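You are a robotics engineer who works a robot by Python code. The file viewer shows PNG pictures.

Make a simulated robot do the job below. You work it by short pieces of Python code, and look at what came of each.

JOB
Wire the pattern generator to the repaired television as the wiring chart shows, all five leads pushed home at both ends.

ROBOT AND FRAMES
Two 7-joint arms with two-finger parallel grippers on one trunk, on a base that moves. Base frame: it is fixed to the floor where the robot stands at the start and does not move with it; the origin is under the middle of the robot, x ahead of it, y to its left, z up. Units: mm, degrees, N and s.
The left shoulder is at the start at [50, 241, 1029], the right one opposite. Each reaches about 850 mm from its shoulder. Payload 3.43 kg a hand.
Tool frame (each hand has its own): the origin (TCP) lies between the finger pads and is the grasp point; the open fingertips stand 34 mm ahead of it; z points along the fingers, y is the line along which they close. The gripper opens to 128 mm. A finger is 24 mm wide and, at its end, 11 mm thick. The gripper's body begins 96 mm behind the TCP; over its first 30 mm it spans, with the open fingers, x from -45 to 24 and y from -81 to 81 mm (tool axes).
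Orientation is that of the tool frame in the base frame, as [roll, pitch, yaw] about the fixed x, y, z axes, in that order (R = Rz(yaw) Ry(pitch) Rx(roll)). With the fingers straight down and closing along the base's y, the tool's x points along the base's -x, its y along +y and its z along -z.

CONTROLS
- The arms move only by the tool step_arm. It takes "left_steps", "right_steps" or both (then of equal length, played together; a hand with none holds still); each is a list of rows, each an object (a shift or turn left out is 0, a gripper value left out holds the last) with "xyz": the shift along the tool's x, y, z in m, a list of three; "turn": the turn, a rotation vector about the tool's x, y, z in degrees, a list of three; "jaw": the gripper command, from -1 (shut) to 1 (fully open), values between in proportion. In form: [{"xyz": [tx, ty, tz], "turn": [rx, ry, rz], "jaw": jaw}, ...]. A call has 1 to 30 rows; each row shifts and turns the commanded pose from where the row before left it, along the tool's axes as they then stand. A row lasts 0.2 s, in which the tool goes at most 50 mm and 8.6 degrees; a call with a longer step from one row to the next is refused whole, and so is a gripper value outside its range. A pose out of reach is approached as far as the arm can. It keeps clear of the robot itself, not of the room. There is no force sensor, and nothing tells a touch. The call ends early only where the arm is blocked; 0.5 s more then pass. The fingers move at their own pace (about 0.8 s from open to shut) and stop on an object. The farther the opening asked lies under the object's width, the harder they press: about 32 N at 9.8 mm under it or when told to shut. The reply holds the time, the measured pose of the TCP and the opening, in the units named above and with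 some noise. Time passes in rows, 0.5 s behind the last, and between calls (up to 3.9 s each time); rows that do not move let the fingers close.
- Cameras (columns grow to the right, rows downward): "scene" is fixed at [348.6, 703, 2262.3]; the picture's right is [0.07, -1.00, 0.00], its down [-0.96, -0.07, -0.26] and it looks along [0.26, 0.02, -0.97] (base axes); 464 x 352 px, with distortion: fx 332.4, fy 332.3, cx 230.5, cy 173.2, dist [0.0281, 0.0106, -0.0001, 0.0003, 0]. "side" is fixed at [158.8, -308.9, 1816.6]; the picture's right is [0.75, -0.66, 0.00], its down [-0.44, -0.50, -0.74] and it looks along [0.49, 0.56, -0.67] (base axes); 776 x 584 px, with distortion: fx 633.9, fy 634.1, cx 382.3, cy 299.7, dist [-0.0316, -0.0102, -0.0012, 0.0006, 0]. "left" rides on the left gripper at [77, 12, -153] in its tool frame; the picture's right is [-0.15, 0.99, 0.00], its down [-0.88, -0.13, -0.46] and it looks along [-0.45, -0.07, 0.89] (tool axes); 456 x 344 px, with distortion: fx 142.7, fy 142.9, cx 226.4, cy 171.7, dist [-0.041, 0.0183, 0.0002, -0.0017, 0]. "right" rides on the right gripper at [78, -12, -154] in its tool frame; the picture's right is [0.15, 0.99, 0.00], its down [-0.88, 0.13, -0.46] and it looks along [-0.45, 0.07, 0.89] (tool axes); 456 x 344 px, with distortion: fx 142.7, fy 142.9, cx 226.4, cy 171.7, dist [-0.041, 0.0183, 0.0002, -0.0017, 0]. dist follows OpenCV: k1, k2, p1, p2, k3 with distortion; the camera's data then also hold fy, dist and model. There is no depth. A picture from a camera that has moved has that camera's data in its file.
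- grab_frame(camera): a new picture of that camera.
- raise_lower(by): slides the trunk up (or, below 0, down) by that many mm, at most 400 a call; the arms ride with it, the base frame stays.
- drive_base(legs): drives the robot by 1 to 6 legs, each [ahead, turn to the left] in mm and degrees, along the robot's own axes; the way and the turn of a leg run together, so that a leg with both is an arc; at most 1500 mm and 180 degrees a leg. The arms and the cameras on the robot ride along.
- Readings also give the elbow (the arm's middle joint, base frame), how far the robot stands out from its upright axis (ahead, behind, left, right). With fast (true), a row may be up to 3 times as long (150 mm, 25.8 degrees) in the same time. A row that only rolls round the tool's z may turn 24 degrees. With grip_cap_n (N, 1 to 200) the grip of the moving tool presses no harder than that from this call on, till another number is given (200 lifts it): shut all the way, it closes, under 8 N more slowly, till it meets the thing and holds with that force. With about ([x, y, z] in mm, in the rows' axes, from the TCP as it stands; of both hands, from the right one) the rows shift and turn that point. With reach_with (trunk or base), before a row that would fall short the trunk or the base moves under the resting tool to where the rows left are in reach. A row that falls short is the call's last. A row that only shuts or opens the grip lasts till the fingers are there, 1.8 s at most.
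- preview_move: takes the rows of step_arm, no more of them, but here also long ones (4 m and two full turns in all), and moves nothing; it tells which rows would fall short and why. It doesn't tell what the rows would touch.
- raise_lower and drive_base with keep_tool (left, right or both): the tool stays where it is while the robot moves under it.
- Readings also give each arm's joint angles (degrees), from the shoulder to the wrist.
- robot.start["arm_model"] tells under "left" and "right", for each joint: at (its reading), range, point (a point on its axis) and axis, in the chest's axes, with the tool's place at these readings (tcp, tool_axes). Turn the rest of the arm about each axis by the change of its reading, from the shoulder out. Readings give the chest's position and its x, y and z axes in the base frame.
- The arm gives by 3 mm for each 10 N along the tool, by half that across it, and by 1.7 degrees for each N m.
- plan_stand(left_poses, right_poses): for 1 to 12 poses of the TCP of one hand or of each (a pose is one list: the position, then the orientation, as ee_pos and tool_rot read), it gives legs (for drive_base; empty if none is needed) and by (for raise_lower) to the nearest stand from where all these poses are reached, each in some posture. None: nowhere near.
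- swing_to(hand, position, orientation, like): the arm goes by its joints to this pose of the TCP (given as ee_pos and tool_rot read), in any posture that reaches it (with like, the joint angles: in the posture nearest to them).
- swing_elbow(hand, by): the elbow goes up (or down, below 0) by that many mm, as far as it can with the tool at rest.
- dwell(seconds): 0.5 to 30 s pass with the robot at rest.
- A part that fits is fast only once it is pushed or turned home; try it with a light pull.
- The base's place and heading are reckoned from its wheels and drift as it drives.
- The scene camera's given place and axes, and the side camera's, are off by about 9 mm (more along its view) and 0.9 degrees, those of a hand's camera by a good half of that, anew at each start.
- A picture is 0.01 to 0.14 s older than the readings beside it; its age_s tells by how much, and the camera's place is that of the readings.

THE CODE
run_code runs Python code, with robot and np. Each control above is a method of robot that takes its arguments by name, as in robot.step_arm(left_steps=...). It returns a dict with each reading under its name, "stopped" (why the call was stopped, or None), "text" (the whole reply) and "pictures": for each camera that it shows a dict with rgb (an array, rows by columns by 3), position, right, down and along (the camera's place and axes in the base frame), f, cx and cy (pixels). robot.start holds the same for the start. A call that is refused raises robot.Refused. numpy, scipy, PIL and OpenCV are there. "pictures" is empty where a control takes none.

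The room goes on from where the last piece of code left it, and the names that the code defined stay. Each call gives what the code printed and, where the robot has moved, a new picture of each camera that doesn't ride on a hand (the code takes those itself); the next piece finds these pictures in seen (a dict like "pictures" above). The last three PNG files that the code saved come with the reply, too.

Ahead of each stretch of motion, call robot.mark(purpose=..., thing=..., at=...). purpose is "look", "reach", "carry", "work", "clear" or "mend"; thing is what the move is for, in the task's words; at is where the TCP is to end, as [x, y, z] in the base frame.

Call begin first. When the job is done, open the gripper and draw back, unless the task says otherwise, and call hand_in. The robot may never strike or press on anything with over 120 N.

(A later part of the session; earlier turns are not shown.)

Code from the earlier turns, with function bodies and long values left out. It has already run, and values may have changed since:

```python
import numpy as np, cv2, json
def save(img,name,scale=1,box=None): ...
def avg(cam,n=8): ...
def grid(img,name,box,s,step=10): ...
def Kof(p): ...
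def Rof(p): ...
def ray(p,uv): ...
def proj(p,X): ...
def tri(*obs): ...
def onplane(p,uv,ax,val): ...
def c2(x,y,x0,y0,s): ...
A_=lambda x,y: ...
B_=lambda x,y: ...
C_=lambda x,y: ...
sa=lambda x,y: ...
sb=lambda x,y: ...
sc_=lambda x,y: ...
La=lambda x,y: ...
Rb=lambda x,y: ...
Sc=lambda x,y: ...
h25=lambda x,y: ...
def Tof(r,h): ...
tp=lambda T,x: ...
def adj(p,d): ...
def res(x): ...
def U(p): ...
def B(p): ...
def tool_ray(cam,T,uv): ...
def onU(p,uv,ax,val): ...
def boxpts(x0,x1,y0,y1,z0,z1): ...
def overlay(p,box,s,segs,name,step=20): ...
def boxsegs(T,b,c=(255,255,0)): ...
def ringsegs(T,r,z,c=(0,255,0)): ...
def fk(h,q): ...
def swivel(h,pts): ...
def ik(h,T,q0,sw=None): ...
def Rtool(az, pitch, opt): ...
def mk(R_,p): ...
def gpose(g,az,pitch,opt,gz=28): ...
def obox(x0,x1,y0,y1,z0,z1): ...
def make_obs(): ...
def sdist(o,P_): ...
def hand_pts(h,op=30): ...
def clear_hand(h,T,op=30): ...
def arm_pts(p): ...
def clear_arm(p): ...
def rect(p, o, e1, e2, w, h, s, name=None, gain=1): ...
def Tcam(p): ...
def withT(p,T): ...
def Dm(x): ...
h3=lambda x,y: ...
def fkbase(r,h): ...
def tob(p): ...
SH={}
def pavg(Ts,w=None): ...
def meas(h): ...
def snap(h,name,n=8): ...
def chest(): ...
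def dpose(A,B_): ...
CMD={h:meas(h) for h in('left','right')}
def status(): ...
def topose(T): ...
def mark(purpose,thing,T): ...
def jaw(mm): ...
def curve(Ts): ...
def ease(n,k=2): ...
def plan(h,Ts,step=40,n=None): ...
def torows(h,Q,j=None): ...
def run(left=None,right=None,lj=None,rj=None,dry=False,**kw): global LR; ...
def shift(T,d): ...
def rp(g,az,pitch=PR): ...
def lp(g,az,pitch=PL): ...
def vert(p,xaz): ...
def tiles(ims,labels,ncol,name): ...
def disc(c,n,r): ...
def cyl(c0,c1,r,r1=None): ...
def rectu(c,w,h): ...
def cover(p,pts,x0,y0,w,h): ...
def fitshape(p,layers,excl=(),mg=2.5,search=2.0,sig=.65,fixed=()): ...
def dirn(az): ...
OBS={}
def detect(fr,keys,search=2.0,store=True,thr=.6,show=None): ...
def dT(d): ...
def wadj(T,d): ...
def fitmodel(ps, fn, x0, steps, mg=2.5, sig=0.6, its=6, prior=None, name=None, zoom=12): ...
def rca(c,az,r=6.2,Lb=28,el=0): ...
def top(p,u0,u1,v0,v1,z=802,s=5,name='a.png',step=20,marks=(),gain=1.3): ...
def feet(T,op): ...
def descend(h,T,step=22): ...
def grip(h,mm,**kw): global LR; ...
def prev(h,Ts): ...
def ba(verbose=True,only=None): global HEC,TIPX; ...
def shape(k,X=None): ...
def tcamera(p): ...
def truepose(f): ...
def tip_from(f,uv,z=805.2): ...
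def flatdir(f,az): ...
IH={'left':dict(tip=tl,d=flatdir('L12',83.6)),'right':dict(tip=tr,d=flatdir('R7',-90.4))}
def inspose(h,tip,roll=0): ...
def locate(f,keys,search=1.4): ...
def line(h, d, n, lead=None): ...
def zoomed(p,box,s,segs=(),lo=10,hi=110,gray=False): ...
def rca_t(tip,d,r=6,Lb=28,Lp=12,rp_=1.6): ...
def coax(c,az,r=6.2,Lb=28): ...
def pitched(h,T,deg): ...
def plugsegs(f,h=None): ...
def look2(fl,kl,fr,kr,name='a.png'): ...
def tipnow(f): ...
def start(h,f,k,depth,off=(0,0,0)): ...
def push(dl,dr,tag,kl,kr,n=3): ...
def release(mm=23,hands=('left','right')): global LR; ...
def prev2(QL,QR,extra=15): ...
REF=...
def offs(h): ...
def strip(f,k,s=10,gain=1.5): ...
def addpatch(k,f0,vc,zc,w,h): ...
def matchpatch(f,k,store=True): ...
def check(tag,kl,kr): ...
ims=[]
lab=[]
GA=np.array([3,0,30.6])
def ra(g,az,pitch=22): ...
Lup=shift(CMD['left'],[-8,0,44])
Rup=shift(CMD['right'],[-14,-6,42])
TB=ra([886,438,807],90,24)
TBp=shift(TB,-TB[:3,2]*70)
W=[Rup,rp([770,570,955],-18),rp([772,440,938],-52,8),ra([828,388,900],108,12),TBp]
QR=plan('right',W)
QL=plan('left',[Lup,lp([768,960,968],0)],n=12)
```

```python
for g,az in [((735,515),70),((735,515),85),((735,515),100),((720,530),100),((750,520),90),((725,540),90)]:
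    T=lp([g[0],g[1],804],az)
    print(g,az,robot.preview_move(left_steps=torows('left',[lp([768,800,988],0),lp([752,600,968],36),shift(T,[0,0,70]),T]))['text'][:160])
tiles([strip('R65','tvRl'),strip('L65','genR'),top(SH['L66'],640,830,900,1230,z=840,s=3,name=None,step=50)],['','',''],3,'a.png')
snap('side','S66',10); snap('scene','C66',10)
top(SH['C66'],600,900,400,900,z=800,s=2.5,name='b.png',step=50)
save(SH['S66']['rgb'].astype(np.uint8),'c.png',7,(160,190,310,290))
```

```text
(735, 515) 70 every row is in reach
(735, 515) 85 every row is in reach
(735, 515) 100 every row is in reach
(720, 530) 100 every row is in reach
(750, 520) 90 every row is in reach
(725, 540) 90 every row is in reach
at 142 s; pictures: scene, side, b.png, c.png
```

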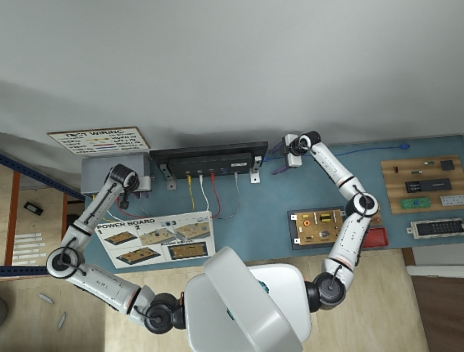

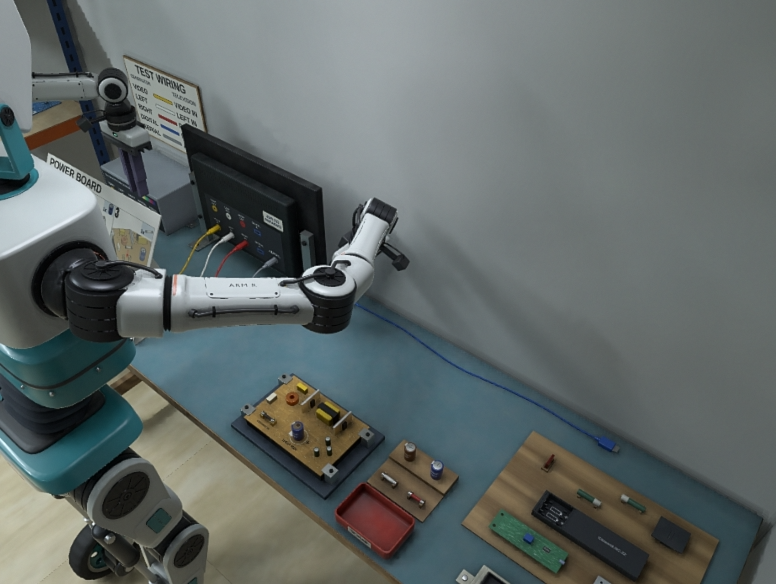

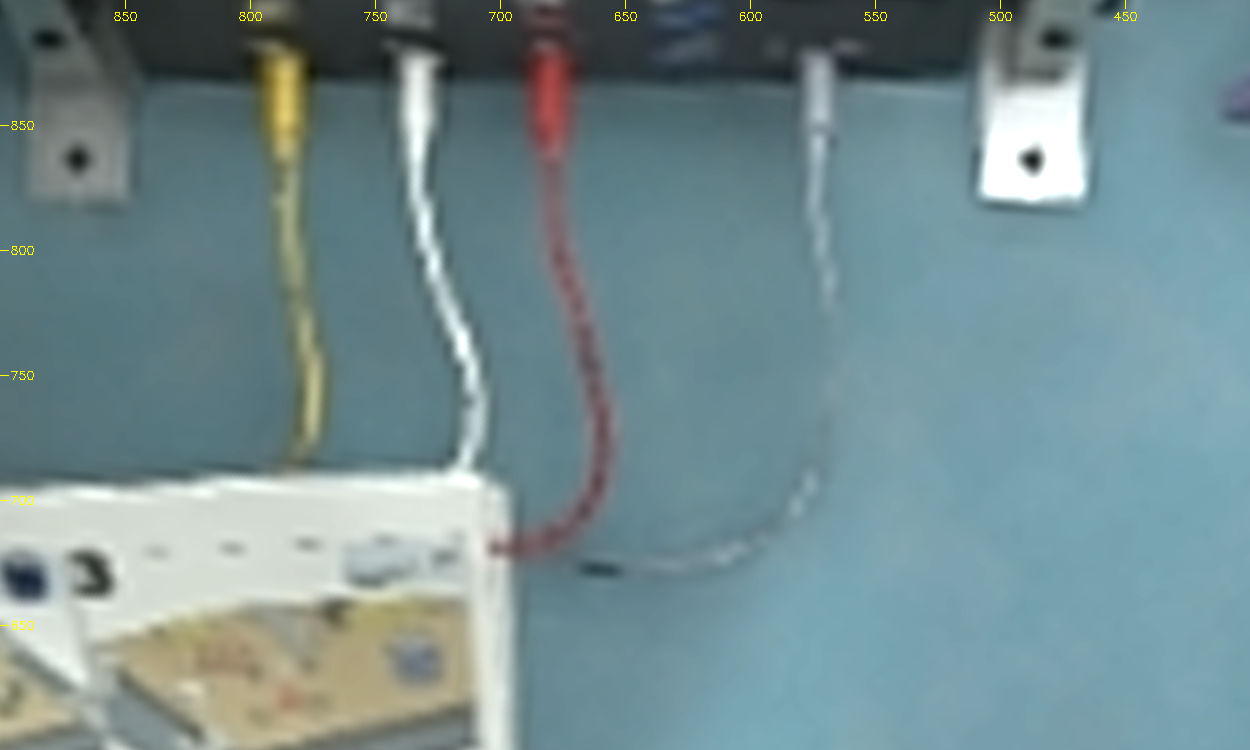

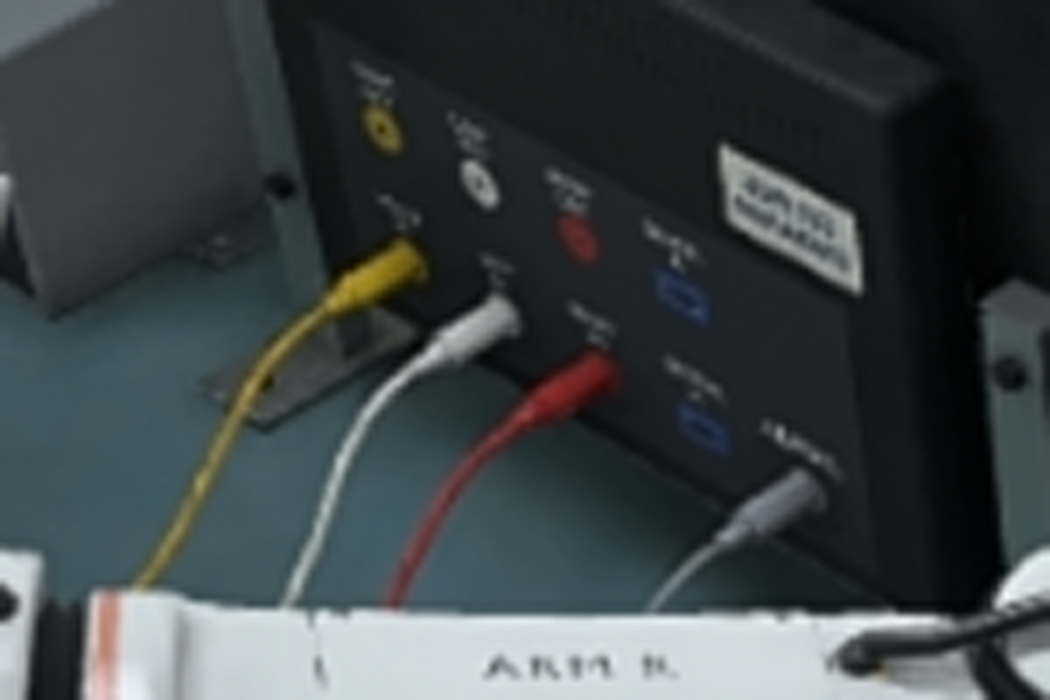

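```python
TB=ra([887,440,807.3],90,24)
Q=descend('right',TB); print(len(Q),[clear_hand('right',T,108) for T in Q])
mark('reach','blue lead, near plug',TB); run(right=Q,rj={0:108})
status(); snap('right','R67',8)
top(SH['R67'],810,990,380,500,z=802,s=5,name='b.png',step=20)
save(SH['R67']['rgb'].astype(np.uint8),'a.png',7,(150,110,310,210))
```

```text
6 [(11, 'wall'), (11, 'wall'), (10, 'wall'), (10, 'wall'), (10, 'wall'), (10, 'wall')]
t 143.6 stopped None chest [ 312.48  603.04 1221.7 ] [("right joints allow a turn about the tool's z of", [60.0, -280.0])]
left [766.87 958.98 994.67] err [-2.09 -1.02 -0.81 -0.09 -0.01  0.12] op 22.8 
   q [ 102.8   59.9 -105.4   96.7   97.   -86.6   33.8] sw 8 (125, 'screen') (59, 'gen')
right [886.27 430.78 837.55] err [-0.73  0.48  1.07  0.1   0.21  0.05] op 108.0 
   q [ 69.6  34.8 -85.6  60.9 -77.9  65.6 110.7] sw -2 (38, 'wall') (10, 'wall')
at 144 s; pictures: scene, side, b.png, a.png
```

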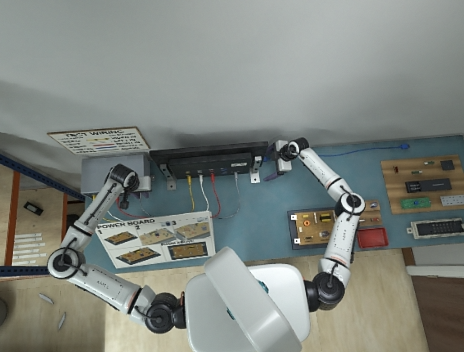

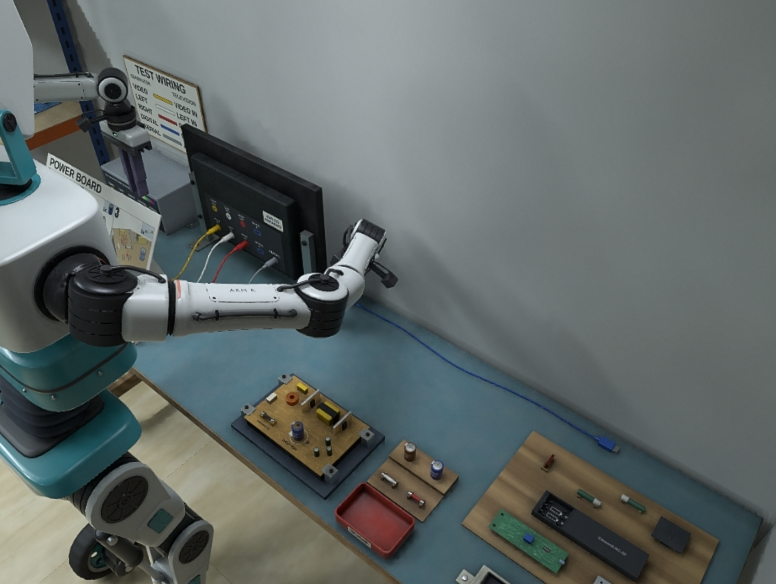

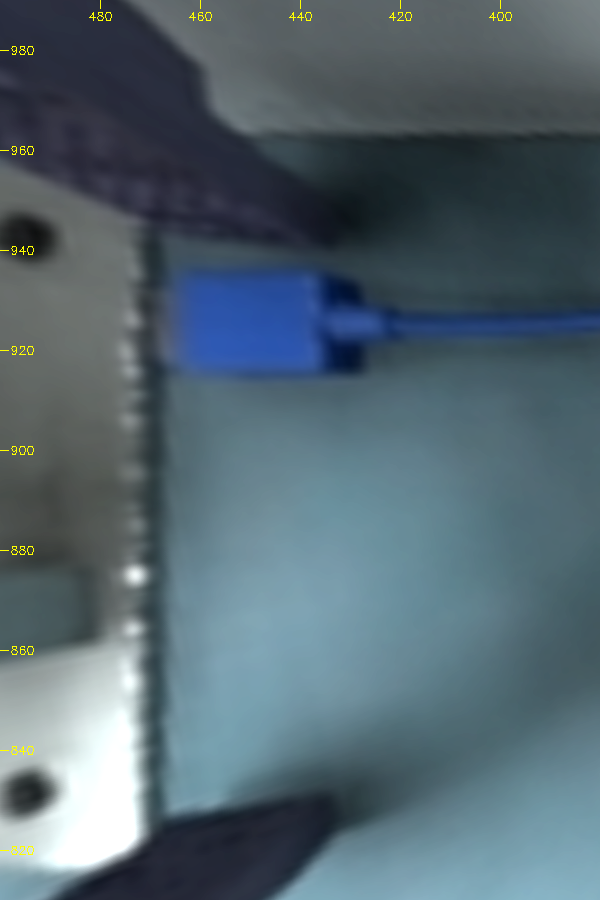

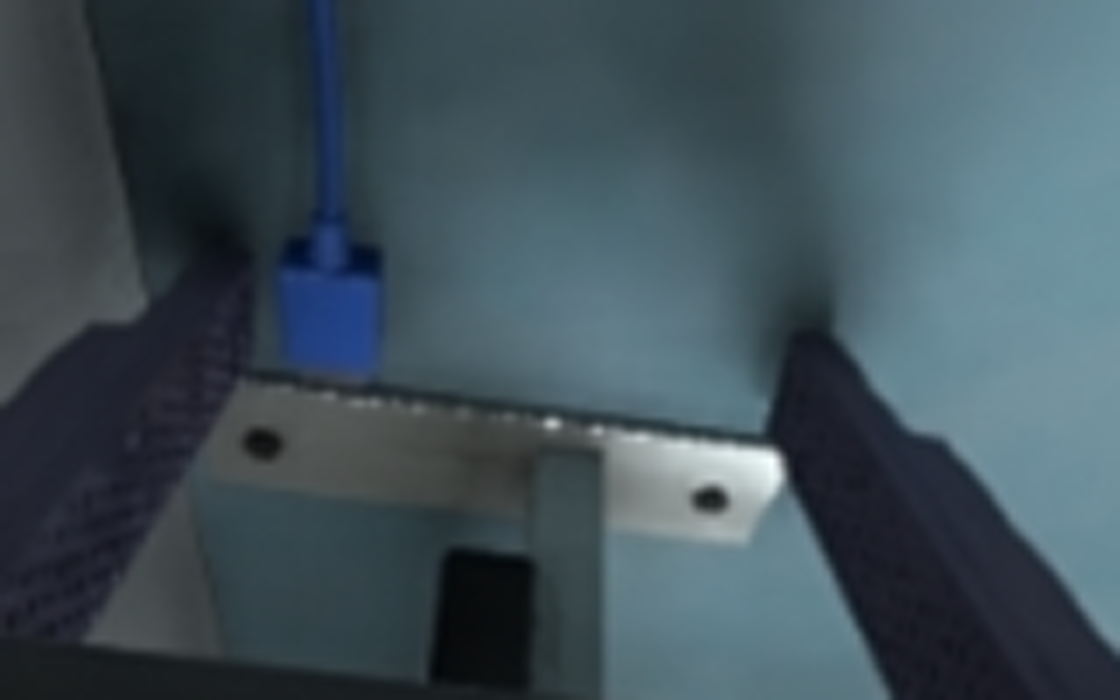

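```python
grip('right',0); status(); snap('right','R68',8)
save(SH['R68']['rgb'].astype(np.uint8),'a.png',7,(150,110,310,210))
```

```text
t 145.0 stopped None chest [ 312.38  603.06 1221.7 ] [("right joints allow a turn about the tool's z of", [60.0, -280.0])]
left [766.87 959.04 994.6 ] err [-2.09 -0.96 -0.88 -0.09 -0.01  0.13] op 22.8 
   q [ 102.8   59.9 -105.4   96.6   97.   -86.6   33.8] sw 8 (126, 'screen') (59, 'gen')
right [887.51 430.34 837.69] err [ 0.51  0.04  1.21 -0.    0.04  0.08] op 18.8 
   q [ 69.7  34.9 -85.6  61.1 -78.1  65.4 110.9] sw -2 (38, 'wall') (14, 'screen')
at 145 s; pictures: scene, side, a.png
```

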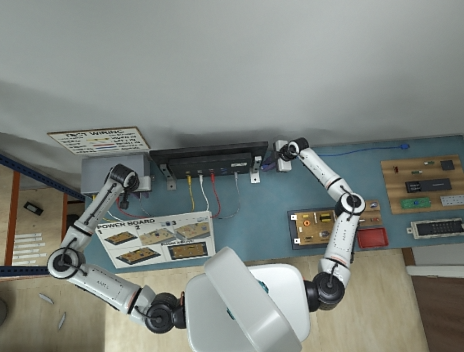

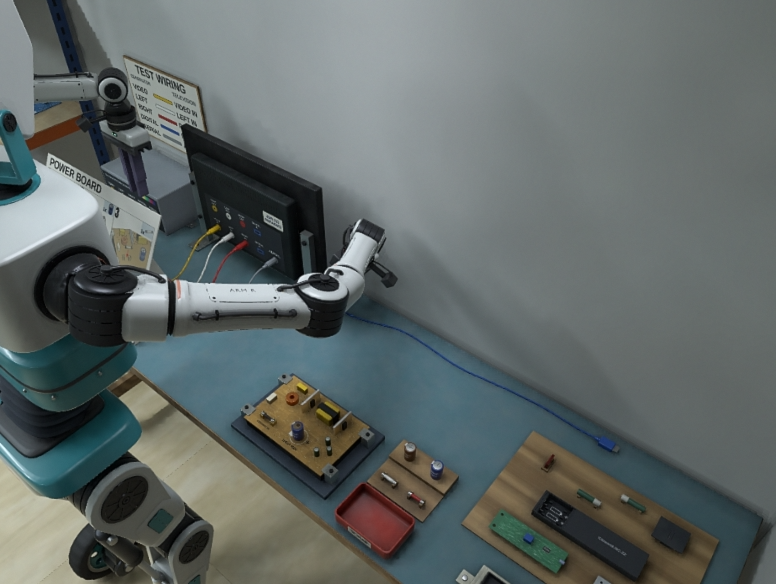

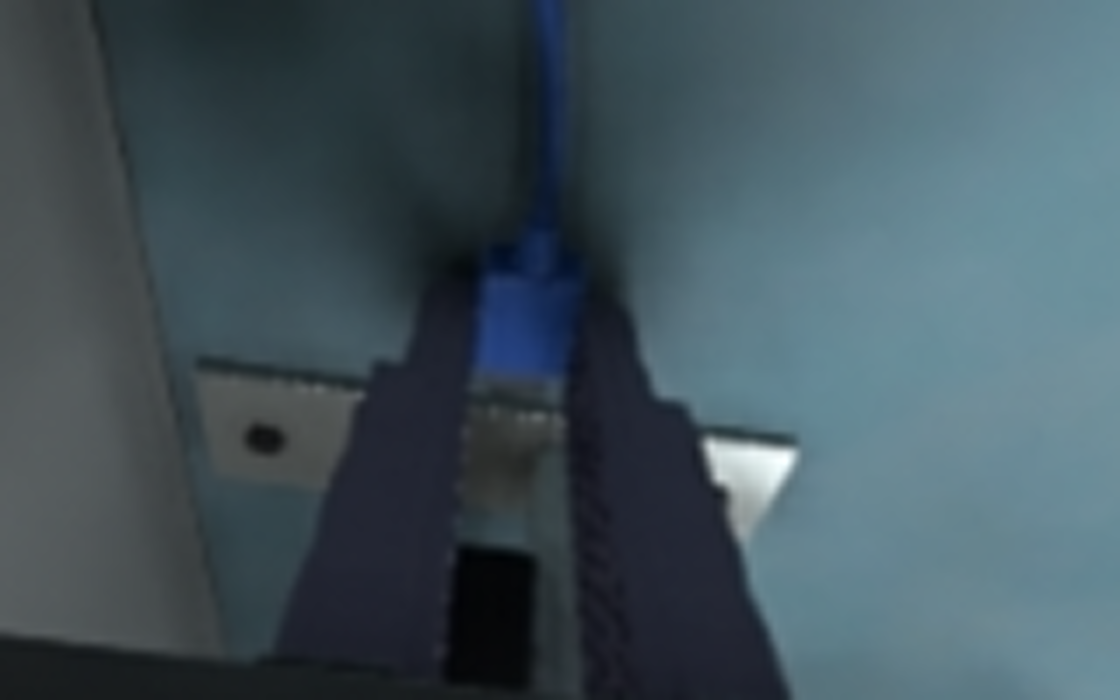

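```python
TS=ra([742,505,807.2],85,24)
W=[ra([872,428,820],90,24),ra([800,432,836],90,24),ra([750,488,828],86,24),TS]
QR=plan('right',W,step=28); QL=plan('left',[lp([768,820,985],0)],n=len(QR))
print(len(QR),[clear_hand('right',T,20)[0] for T in QR],[clear_hand('left',T,23)[0] for T in QL])
t=robot.preview_move(left_steps=torows('left',QL),right_steps=torows('right',QR))['text']; print(t[:300])
if t.startswith('every'):
    mark('carry','blue lead, near plug',TS); run(left=QL,right=QR); status(); snap('right','R69',8)
    save(SH['R69']['rgb'].astype(np.uint8),'a.png',7,(150,90,310,210))
```

```text
10 [16, 13, 15, 37, 51, 50, 51, 52, 55, 57] [59, 60, 59, 59, 51, 47, 48, 49, 51, 51]
every row is in reach
t 147.5 stopped None chest [ 313.15  602.83 1224.4 ] [("left joints allow a turn about the tool's z of", [220.0, -120.0]), ("right joints allow a turn about the tool's z of", [20.0, -320.0])]
left [ 768.74  818.58 1011.79] err [-0.22 -1.42 -0.69  0.01 -0.04  0.12] op 22.8 
   q [ 102.    43.  -101.5   99.9   99.7  -86.4   53.9] sw 9 (127, 'screen') (51, 'housing')
right [742.16 493.88 837.82] err [ 1.01 -1.45  1.45 -0.01  0.11  0.02] op 18.8 
   q [ 65.9  48.  -91.2 104.8 -99.2  54.5 151.3] sw -1 (111, 'screen') (55, 'postR')
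at 147 s; pictures: scene, side, a.png
```

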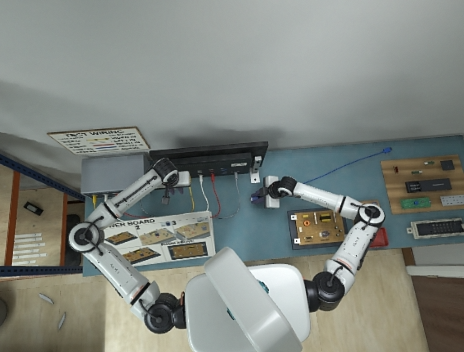

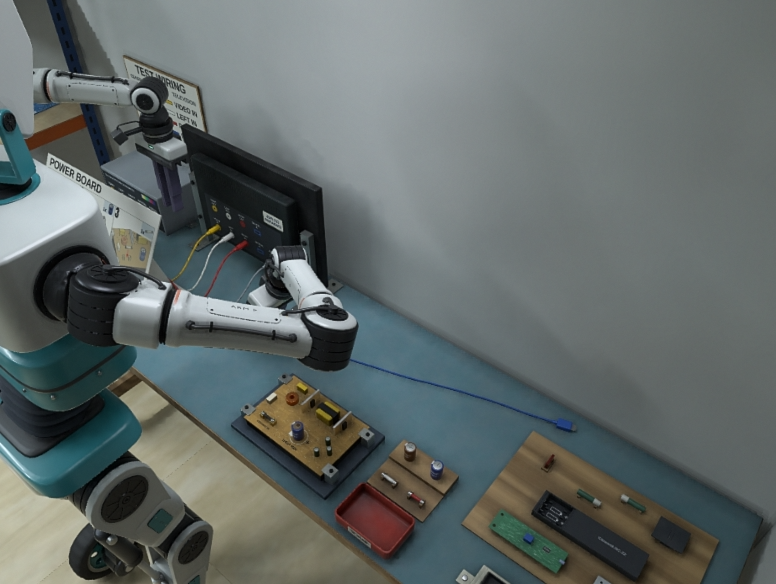

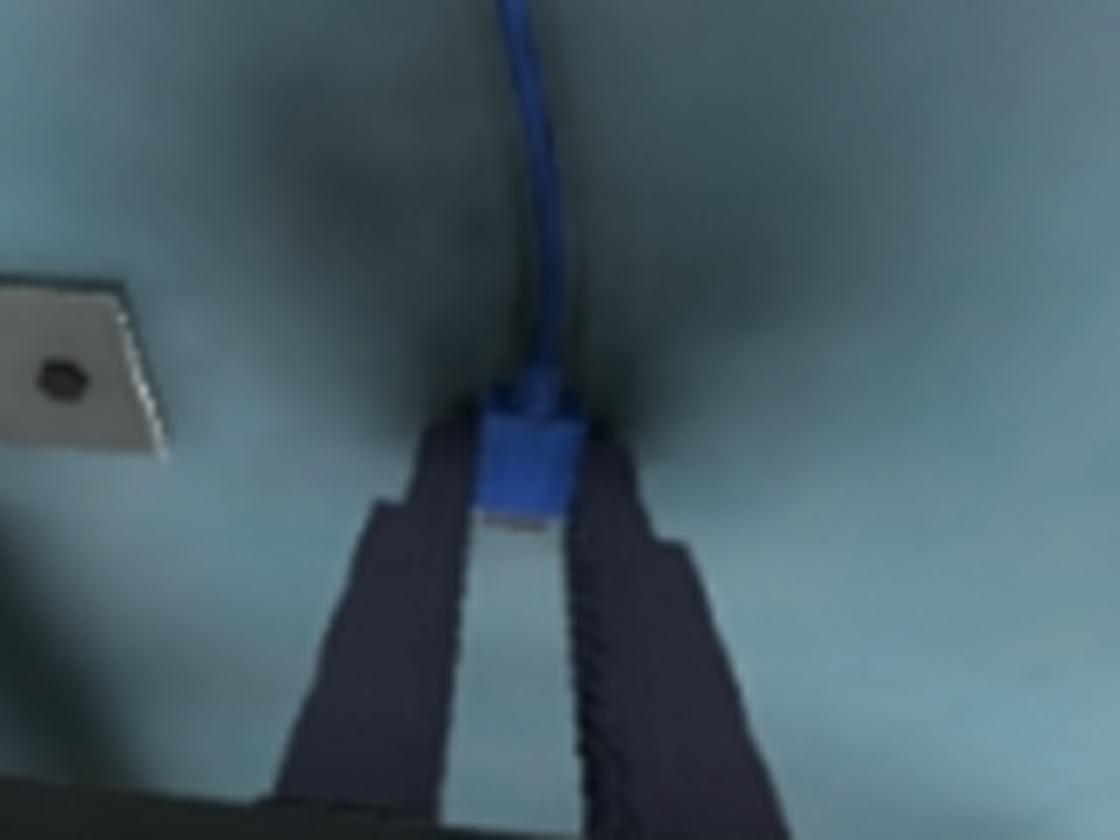

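```python
TW=rp([835,170,895],-84,22)
mark('clear','blue lead, near plug',TW); release(33,('right',)); snap('right','R70',10)
top(SH['R70'],700,790,440,560,z=801.2,s=7,name='a.png',step=10)
def box(c,d,n,L,Wd,H,r=1.2):
    # rounded box: centre c, long axis d, up n
    s=np.cross(n,d); P_=[]
    for a in(-1,1):
        for b in(-1,1):
            for e in(-1,1):
                for k in range(3):
                    h=np.array([L,Wd,H])/2-r*.6; h[k]+=r*.6
                    P_.append(c+a*h[0]*d+b*h[1]*s+e*h[2]*n)
    return np.array(P_)
```

```text
at 148 s; pictures: scene, side, a.png
```

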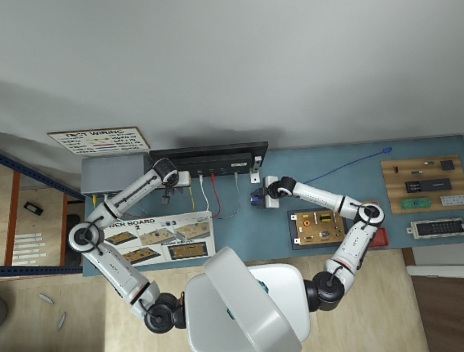

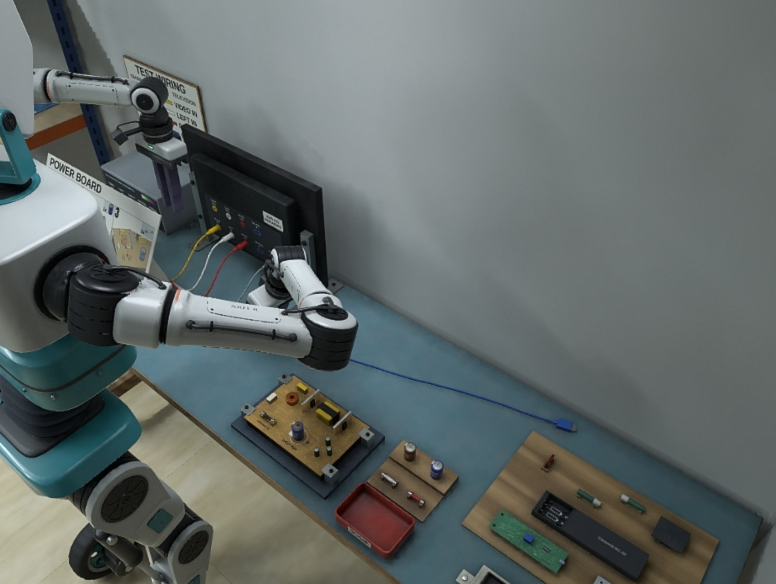

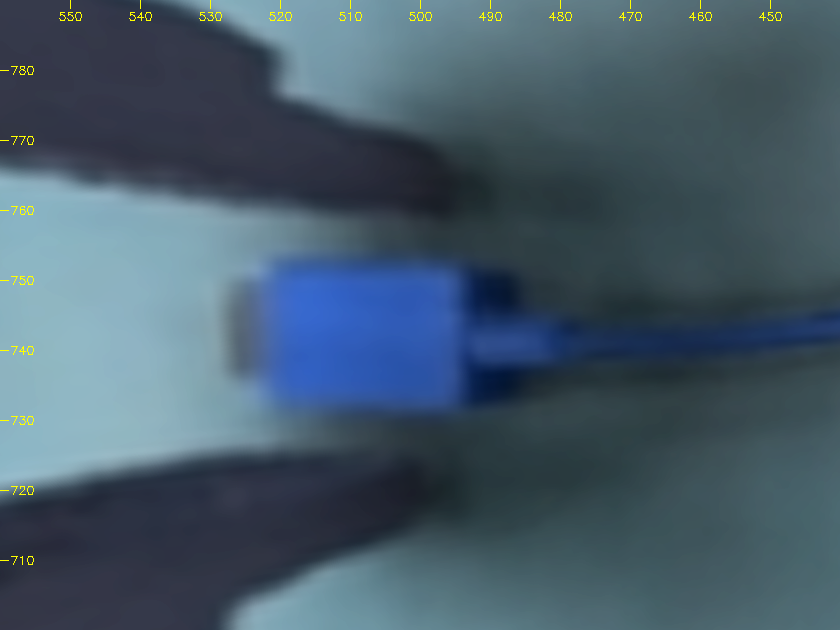

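```python
UP=np.array([0,0,1.])
def hd(c,d,n=UP,L=26,Wd=20,H=10,Lt=9,Wt=14,Ht=4.5,cable=True):
    c=np.array(c,float); s=np.cross(n,d)
    ly=[cyl(c-(L/2+8)*d,c-(L/2+20)*d,2.3)] if cable else []
    ly+=[box(c+(L/2+Lt/2)*d,d,n,Lt,Wt,Ht,.3),box(c,d,n,L,Wd,H,1.),cyl(c-L/2*d,c-(L/2+10)*d,3.4,3.2),box(c+n*(H/2-.3),d,n,L-1,Wd-1,.6,.1)]
    return ly
fr=['R66','R67','L12','L44','L56','L32','S64']
def fn(x): return hd(x[:3],dirn(x[3]),UP,*x[4:7]),[cyl([926,468,798],[926,500,798],30)*[1,1,0]+[0,0,798]]
xs=fitmodel([SH[f] for f in fr],fn,[926,441.5,801.2,90,26,20,10],[.3,.3,.3,1,.4,.4,.4],its=10,name='a.png',zoom=8); print(xs)
for f in fr:
    x=fitmodel(SH[f],lambda x:(hd([x[0],x[1],801.2],dirn(90),UP,x[2],20,x[3]),fn(xs)[1]),[926,441.5,26,10],[.3,.3,.4,.4],its=8); print(f,x)
x=fitmodel(SH['R70'],lambda x:(hd([x[0],x[1],801.2],dirn(x[2]),UP,x[3],x[4],x[5],x[6]),[]),[742,504.5,88,26,20,10,9],[.3,.3,1,.4,.4,.4,.4],its=8,mg=1.5,name='b.png'); print(x)
```

```text
[924.39 440.68 804.03  90.66  27.53  20.17   8.63]
R66 [925.49 442.72  26.9    8.86]
R67 [924.98 443.73  23.8    9.49]
L12 [927.56 440.55  28.8    9.1 ]
L44 [926.97 440.98  28.63   9.  ]
L56 [926.96 440.83  28.24   8.84]
L32 [926.84 440.7   28.51   8.96]
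S64 [927.14 441.84  27.69   7.29]
[742.03 501.86  87.98  27.55  20.82  13.8   21.8 ]
at 148 s; pictures: a.png, b.png
```

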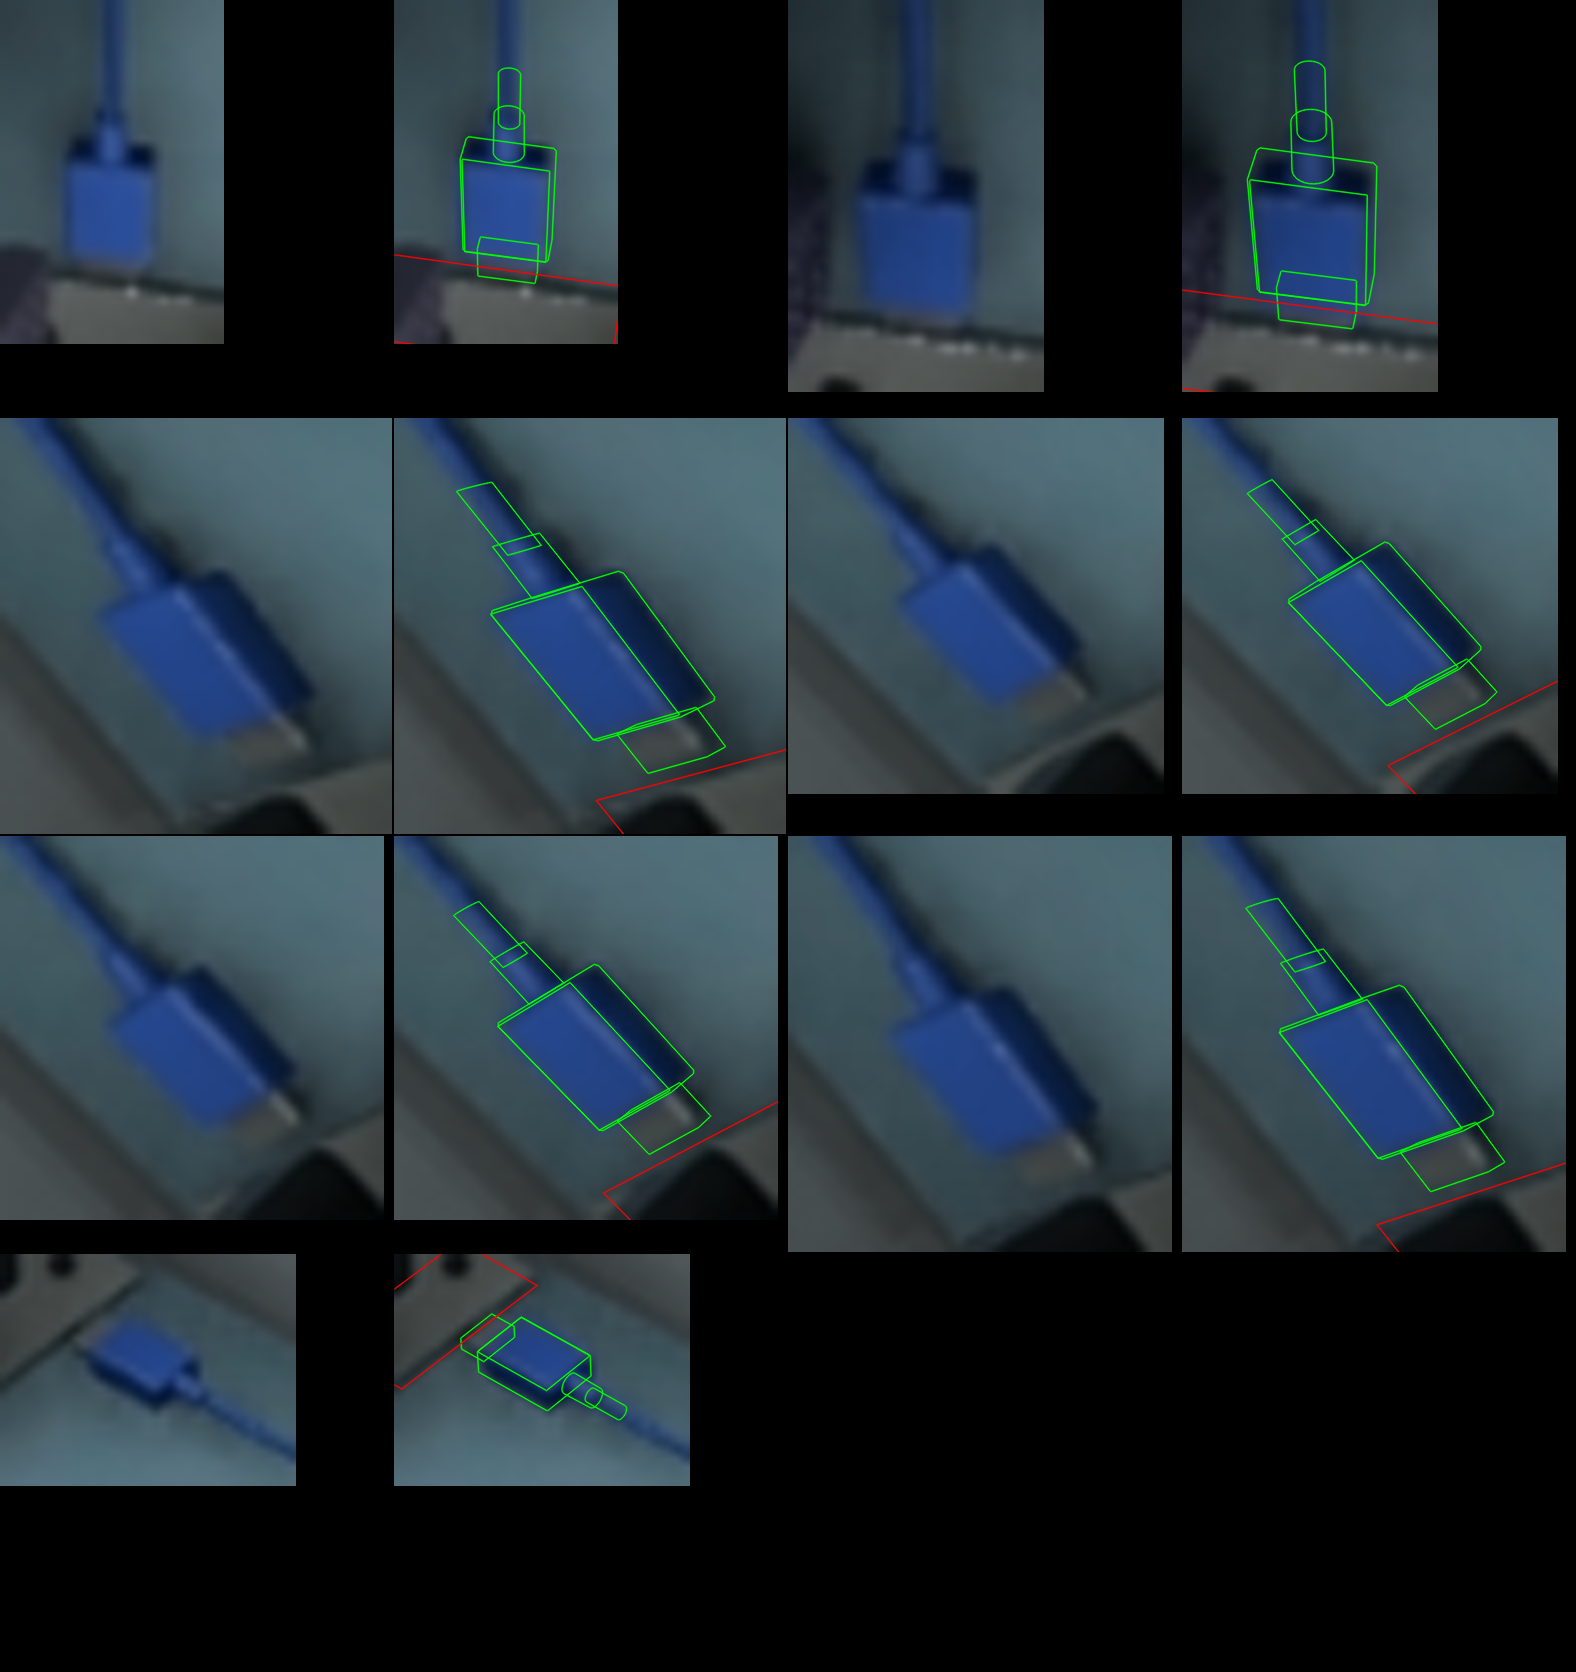

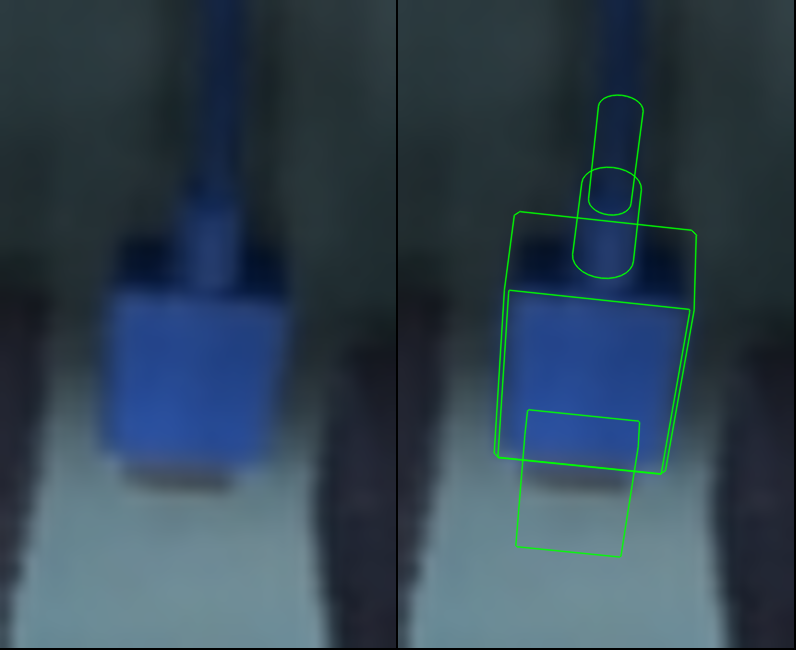

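```python
TW=rp([835,160,900],-80,22)
QR=plan('right',[shift(CMD['right'],-CMD['right'][:3,2]*45),ra([775,340,895],92,4),TW])
TL=lp([742.1,500,804],88); TLp=shift(TL,[0,0,68])
QL=plan('left',[lp([750,610,965],40),TLp]); QL=[CMD['left']]*2+QL
print(len(QR),len(QL),[clear_hand('right',T,33)[0] for T in QR],[clear_hand('left',T,32)[0] for T in QL])
n=max(len(QR),len(QL)); QR+=[QR[-1]]*(n-len(QR)); QL+=[QL[-1]]*(n-len(QL))
print([round(np.min(np.linalg.norm(tp(a,hand_pts('left',32)[:,:3])[:,None]-tp(b,hand_pts('right',32)[:,:3])[None],axis=2))) for a,b in zip(QL,QR)])
t=robot.preview_move(left_steps=torows('left',QL+[TL]),right_steps=torows('right',QR+[QR[-1]]))['text']; print(t[:300])
if t.startswith('every'):
    mark('reach','blue lead, generator plug',TLp); run(left=QL,right=QR,lj={3:32}); status(); snap('left','L71',10)
    top(SH['L71'],700,790,440,560,z=801.2,s=7,name='a.png',step=10)
```

```text
12 17 [58, 61, 64, 69, 65, 78, 88, 99, 95, 84, 76, 72] [51, 51, 51, 51, 50, 49, 47, 43, 39, 34, 31, 31, 32, 34, 36, 38, 39]
[300, 300, 293, 282, 264, 251, 239, 234, 236, 243, 244, 238, 227, 214, 194, 184, 180]
every row is in reach
t 152.1 stopped None chest [ 313.24  603.32 1224.8 ] [("left joints allow a turn about the tool's z of", [330.0, -10.0]), ("right joints allow a turn about the tool's z of", [60.0, -290.0])]
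left [742.33 500.74 898.68] err [ 0.19 -0.22 -0.8  -0.2  -0.06  0.05] op 31.8 
   q [  91.7   -9.7 -109.7   71.1   99.   -69.5  165.1] sw 18 (84, 'sign') (39, 'housing')
right [833.66 166.93 927.75] err [ 0.17 -1.62 -1.74  0.16  0.07  0.12] op 33.0 
   q [  87.    58.2  -99.6   87.5 -111.4   86.4  114.1] sw 8 (107, 'wall') (72, 'wall')
at 152 s; pictures: scene, side, a.png
```

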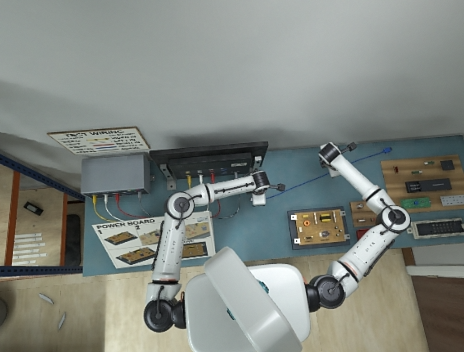

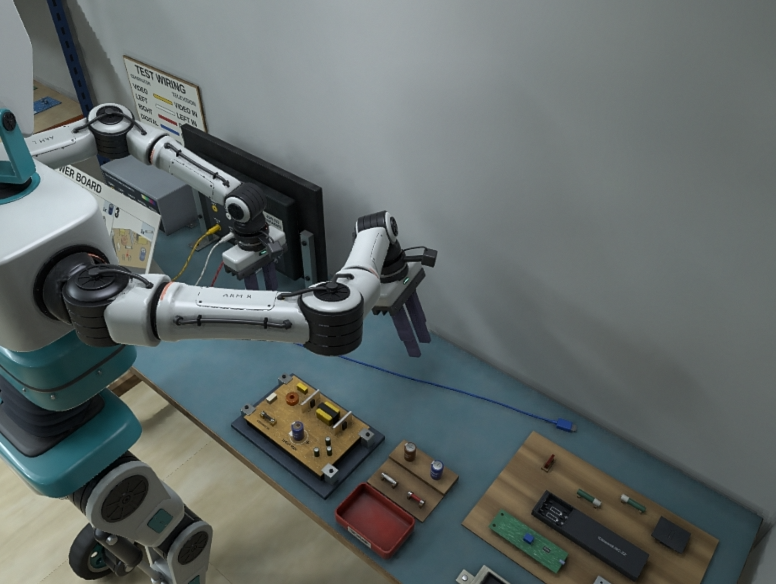

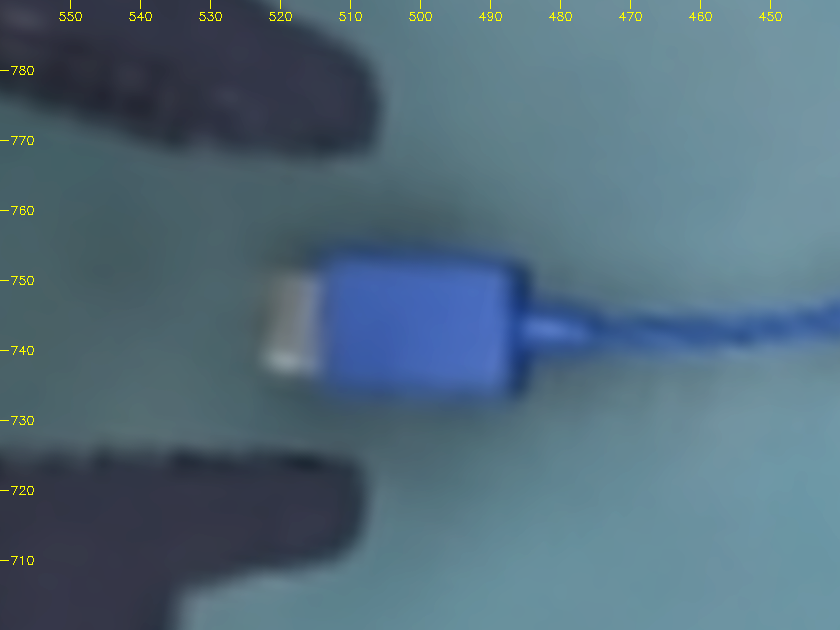

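```python
TL=lp([743.3,495.3,804.3],87.5)
Q=descend('left',TL); mark('reach','blue lead, generator plug',TL); run(left=Q); snap('left','L72',10); status()
top(SH['L72'],700,790,440,560,z=801.2,s=7,name='a.png',step=10)
```

```text
t 153.5 stopped None chest [ 312.4   603.77 1224.9 ] [("left joints allow a turn about the tool's z of", [330.0, -10.0])]
left [742.79 497.04 834.97] err [-0.55  0.78  3.18 -0.08  0.02  0.11] op 31.6 
   q [  83.4  -12.8 -113.2   63.5   94.6  -65.8  162.4] sw 16 (36, 'sign') (38, 'housing')
right [832.61 167.57 929.46] err [-0.89 -0.98 -0.04  0.17  0.02  0.15] op 33.0 
   q [  87.    58.2  -99.6   87.5 -111.4   86.4  114.1] sw 8 (108, 'wall') (73, 'wall')
at 153 s; pictures: scene, side, a.png
```

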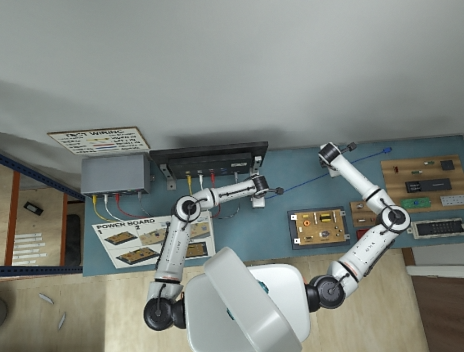

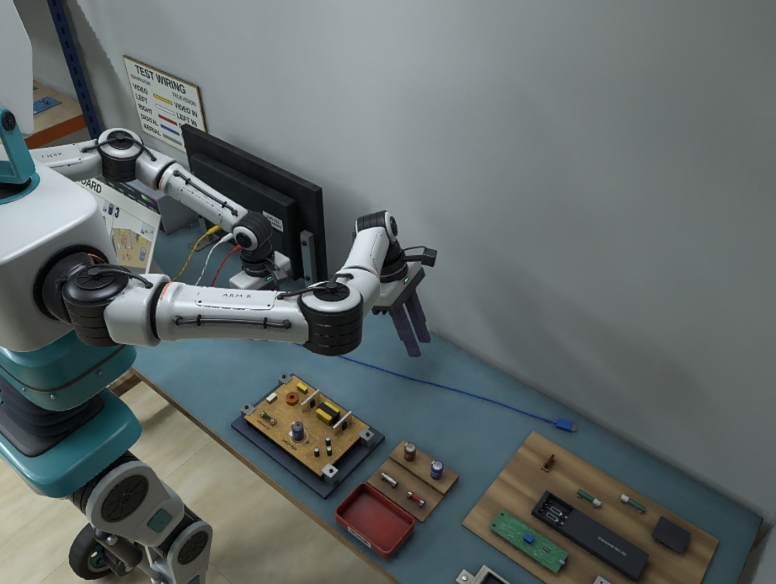

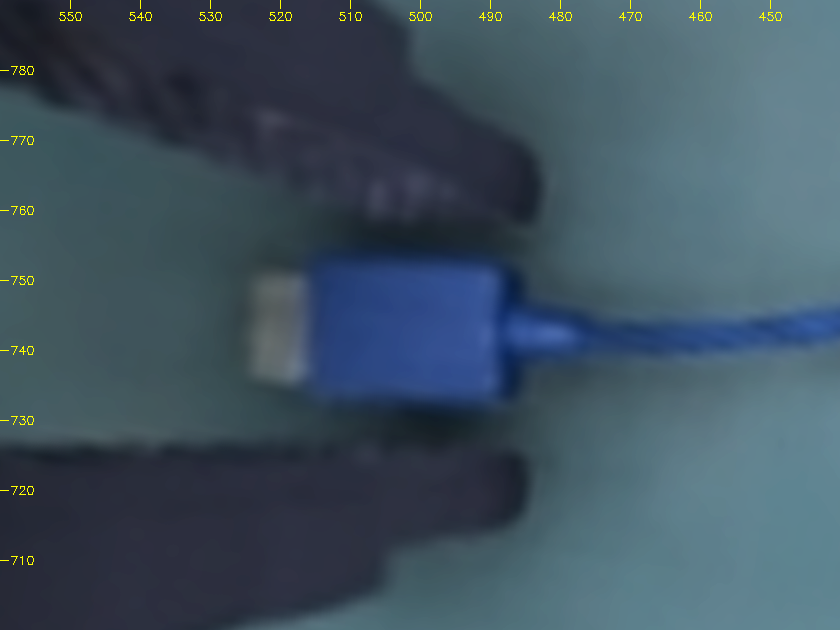

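```python
grip('left',0); status(); snap('left','L73',14)
for f in ['L11','L12','L31','L32','L43','L44','L55','L56','L72','L73']: print(f,SH[f]['T'][:3,3],truepose(f)[:3,3],dpose(SH[f]['cmd'],SH[f]['T']),SH[f]['op'])
for f in ['L71','L72','L73']:
    sh=[[],[]]; detect(f,['footR','tvA','tvBl','tvBu','screwR','screwR2','brFL','brNL'],search=2.5,store=False,show=sh)
    tiles(sh[0],sh[1],8,f+'.png') if f=='L73' else None
print([k for g,k in OBS if g=='L56'],[k for g,k in OBS if g=='L44'],[k for g,k in OBS if g=='L12'])
top(SH['L73'],715,775,465,535,z=801.2,s=12,name='a.png',step=10)
save(SH['L73']['rgb'].astype(np.uint8),'b.png',16,(205,140,255,195))
```

```text
t 154.2 stopped None chest [ 312.6   603.74 1224.8 ] [("left joints allow a turn about the tool's z of", [330.0, -10.0])]
left [743.39 495.96 834.52] err [ 0.04 -0.3   2.73  0.2   0.    0.21] op 18.8 
   q [  83.4  -13.  -113.2   63.2   94.6  -66.   162.3] sw 16 (36, 'sign') (38, 'housing')
right [832.33 167.71 929.32] err [-1.16 -0.84 -0.17  0.17  0.04  0.16] op 33.0 
   q [  87.    58.2  -99.5   87.6 -111.4   86.4  114.1] sw 8 (108, 'wall') (73, 'wall')
L11 [711.97 496.74 833.43] [711.78 496.36 833.29] [ 1.23  0.95  1.94  0.1   0.   -0.17] 23.9
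L12 [712.21 494.84 834.02] [712.   495.2  833.99] [ 1.46 -0.95  2.54  0.34 -0.04  0.29] 10.8
L31 [742.65 500.97 833.4 ] [742.58 501.16 833.41] [ 1.98  0.44  1.61 -0.24 -0.02  0.35] 23.5
L32 [740.62 501.   833.59] [740.91 501.   833.77] [-0.05  0.47  1.81 -0.15 -0.05  0.23] 11.6
L43 [763.45 484.4  833.73] [763.6  483.94 833.64] [-0.66 -0.73  1.95 -0.09  0.27  0.44] 22.7
L44 [763.72 483.73 833.38] [763.81 483.76 833.44] [-0.39 -1.4   1.6  -0.15  0.07  0.07] 11.1
L55 [764.96 493.04 833.33] [765.13 492.65 833.3 ] [-0.23  0.35  1.85 -0.09  0.05  0.12] 22.8
L56 [765.6  491.53 833.33] [765.57 491.74 833.38] [ 0.41 -1.16  1.85  0.09 -0.07  0.11] 10.7
L72 [742.79 497.04 834.97] [742.79 497.04 834.97] [-0.55  0.78  3.18 -0.08  0.02  0.11] 31.6
L73 [743.39 495.96 834.52] [743.39 495.96 834.52] [ 0.04 -0.3   2.73  0.2   0.    0.21] 18.8
['footR'] ['footR'] ['footR']
at 154 s; pictures: scene, side, L73.png, a.png, b.png
```

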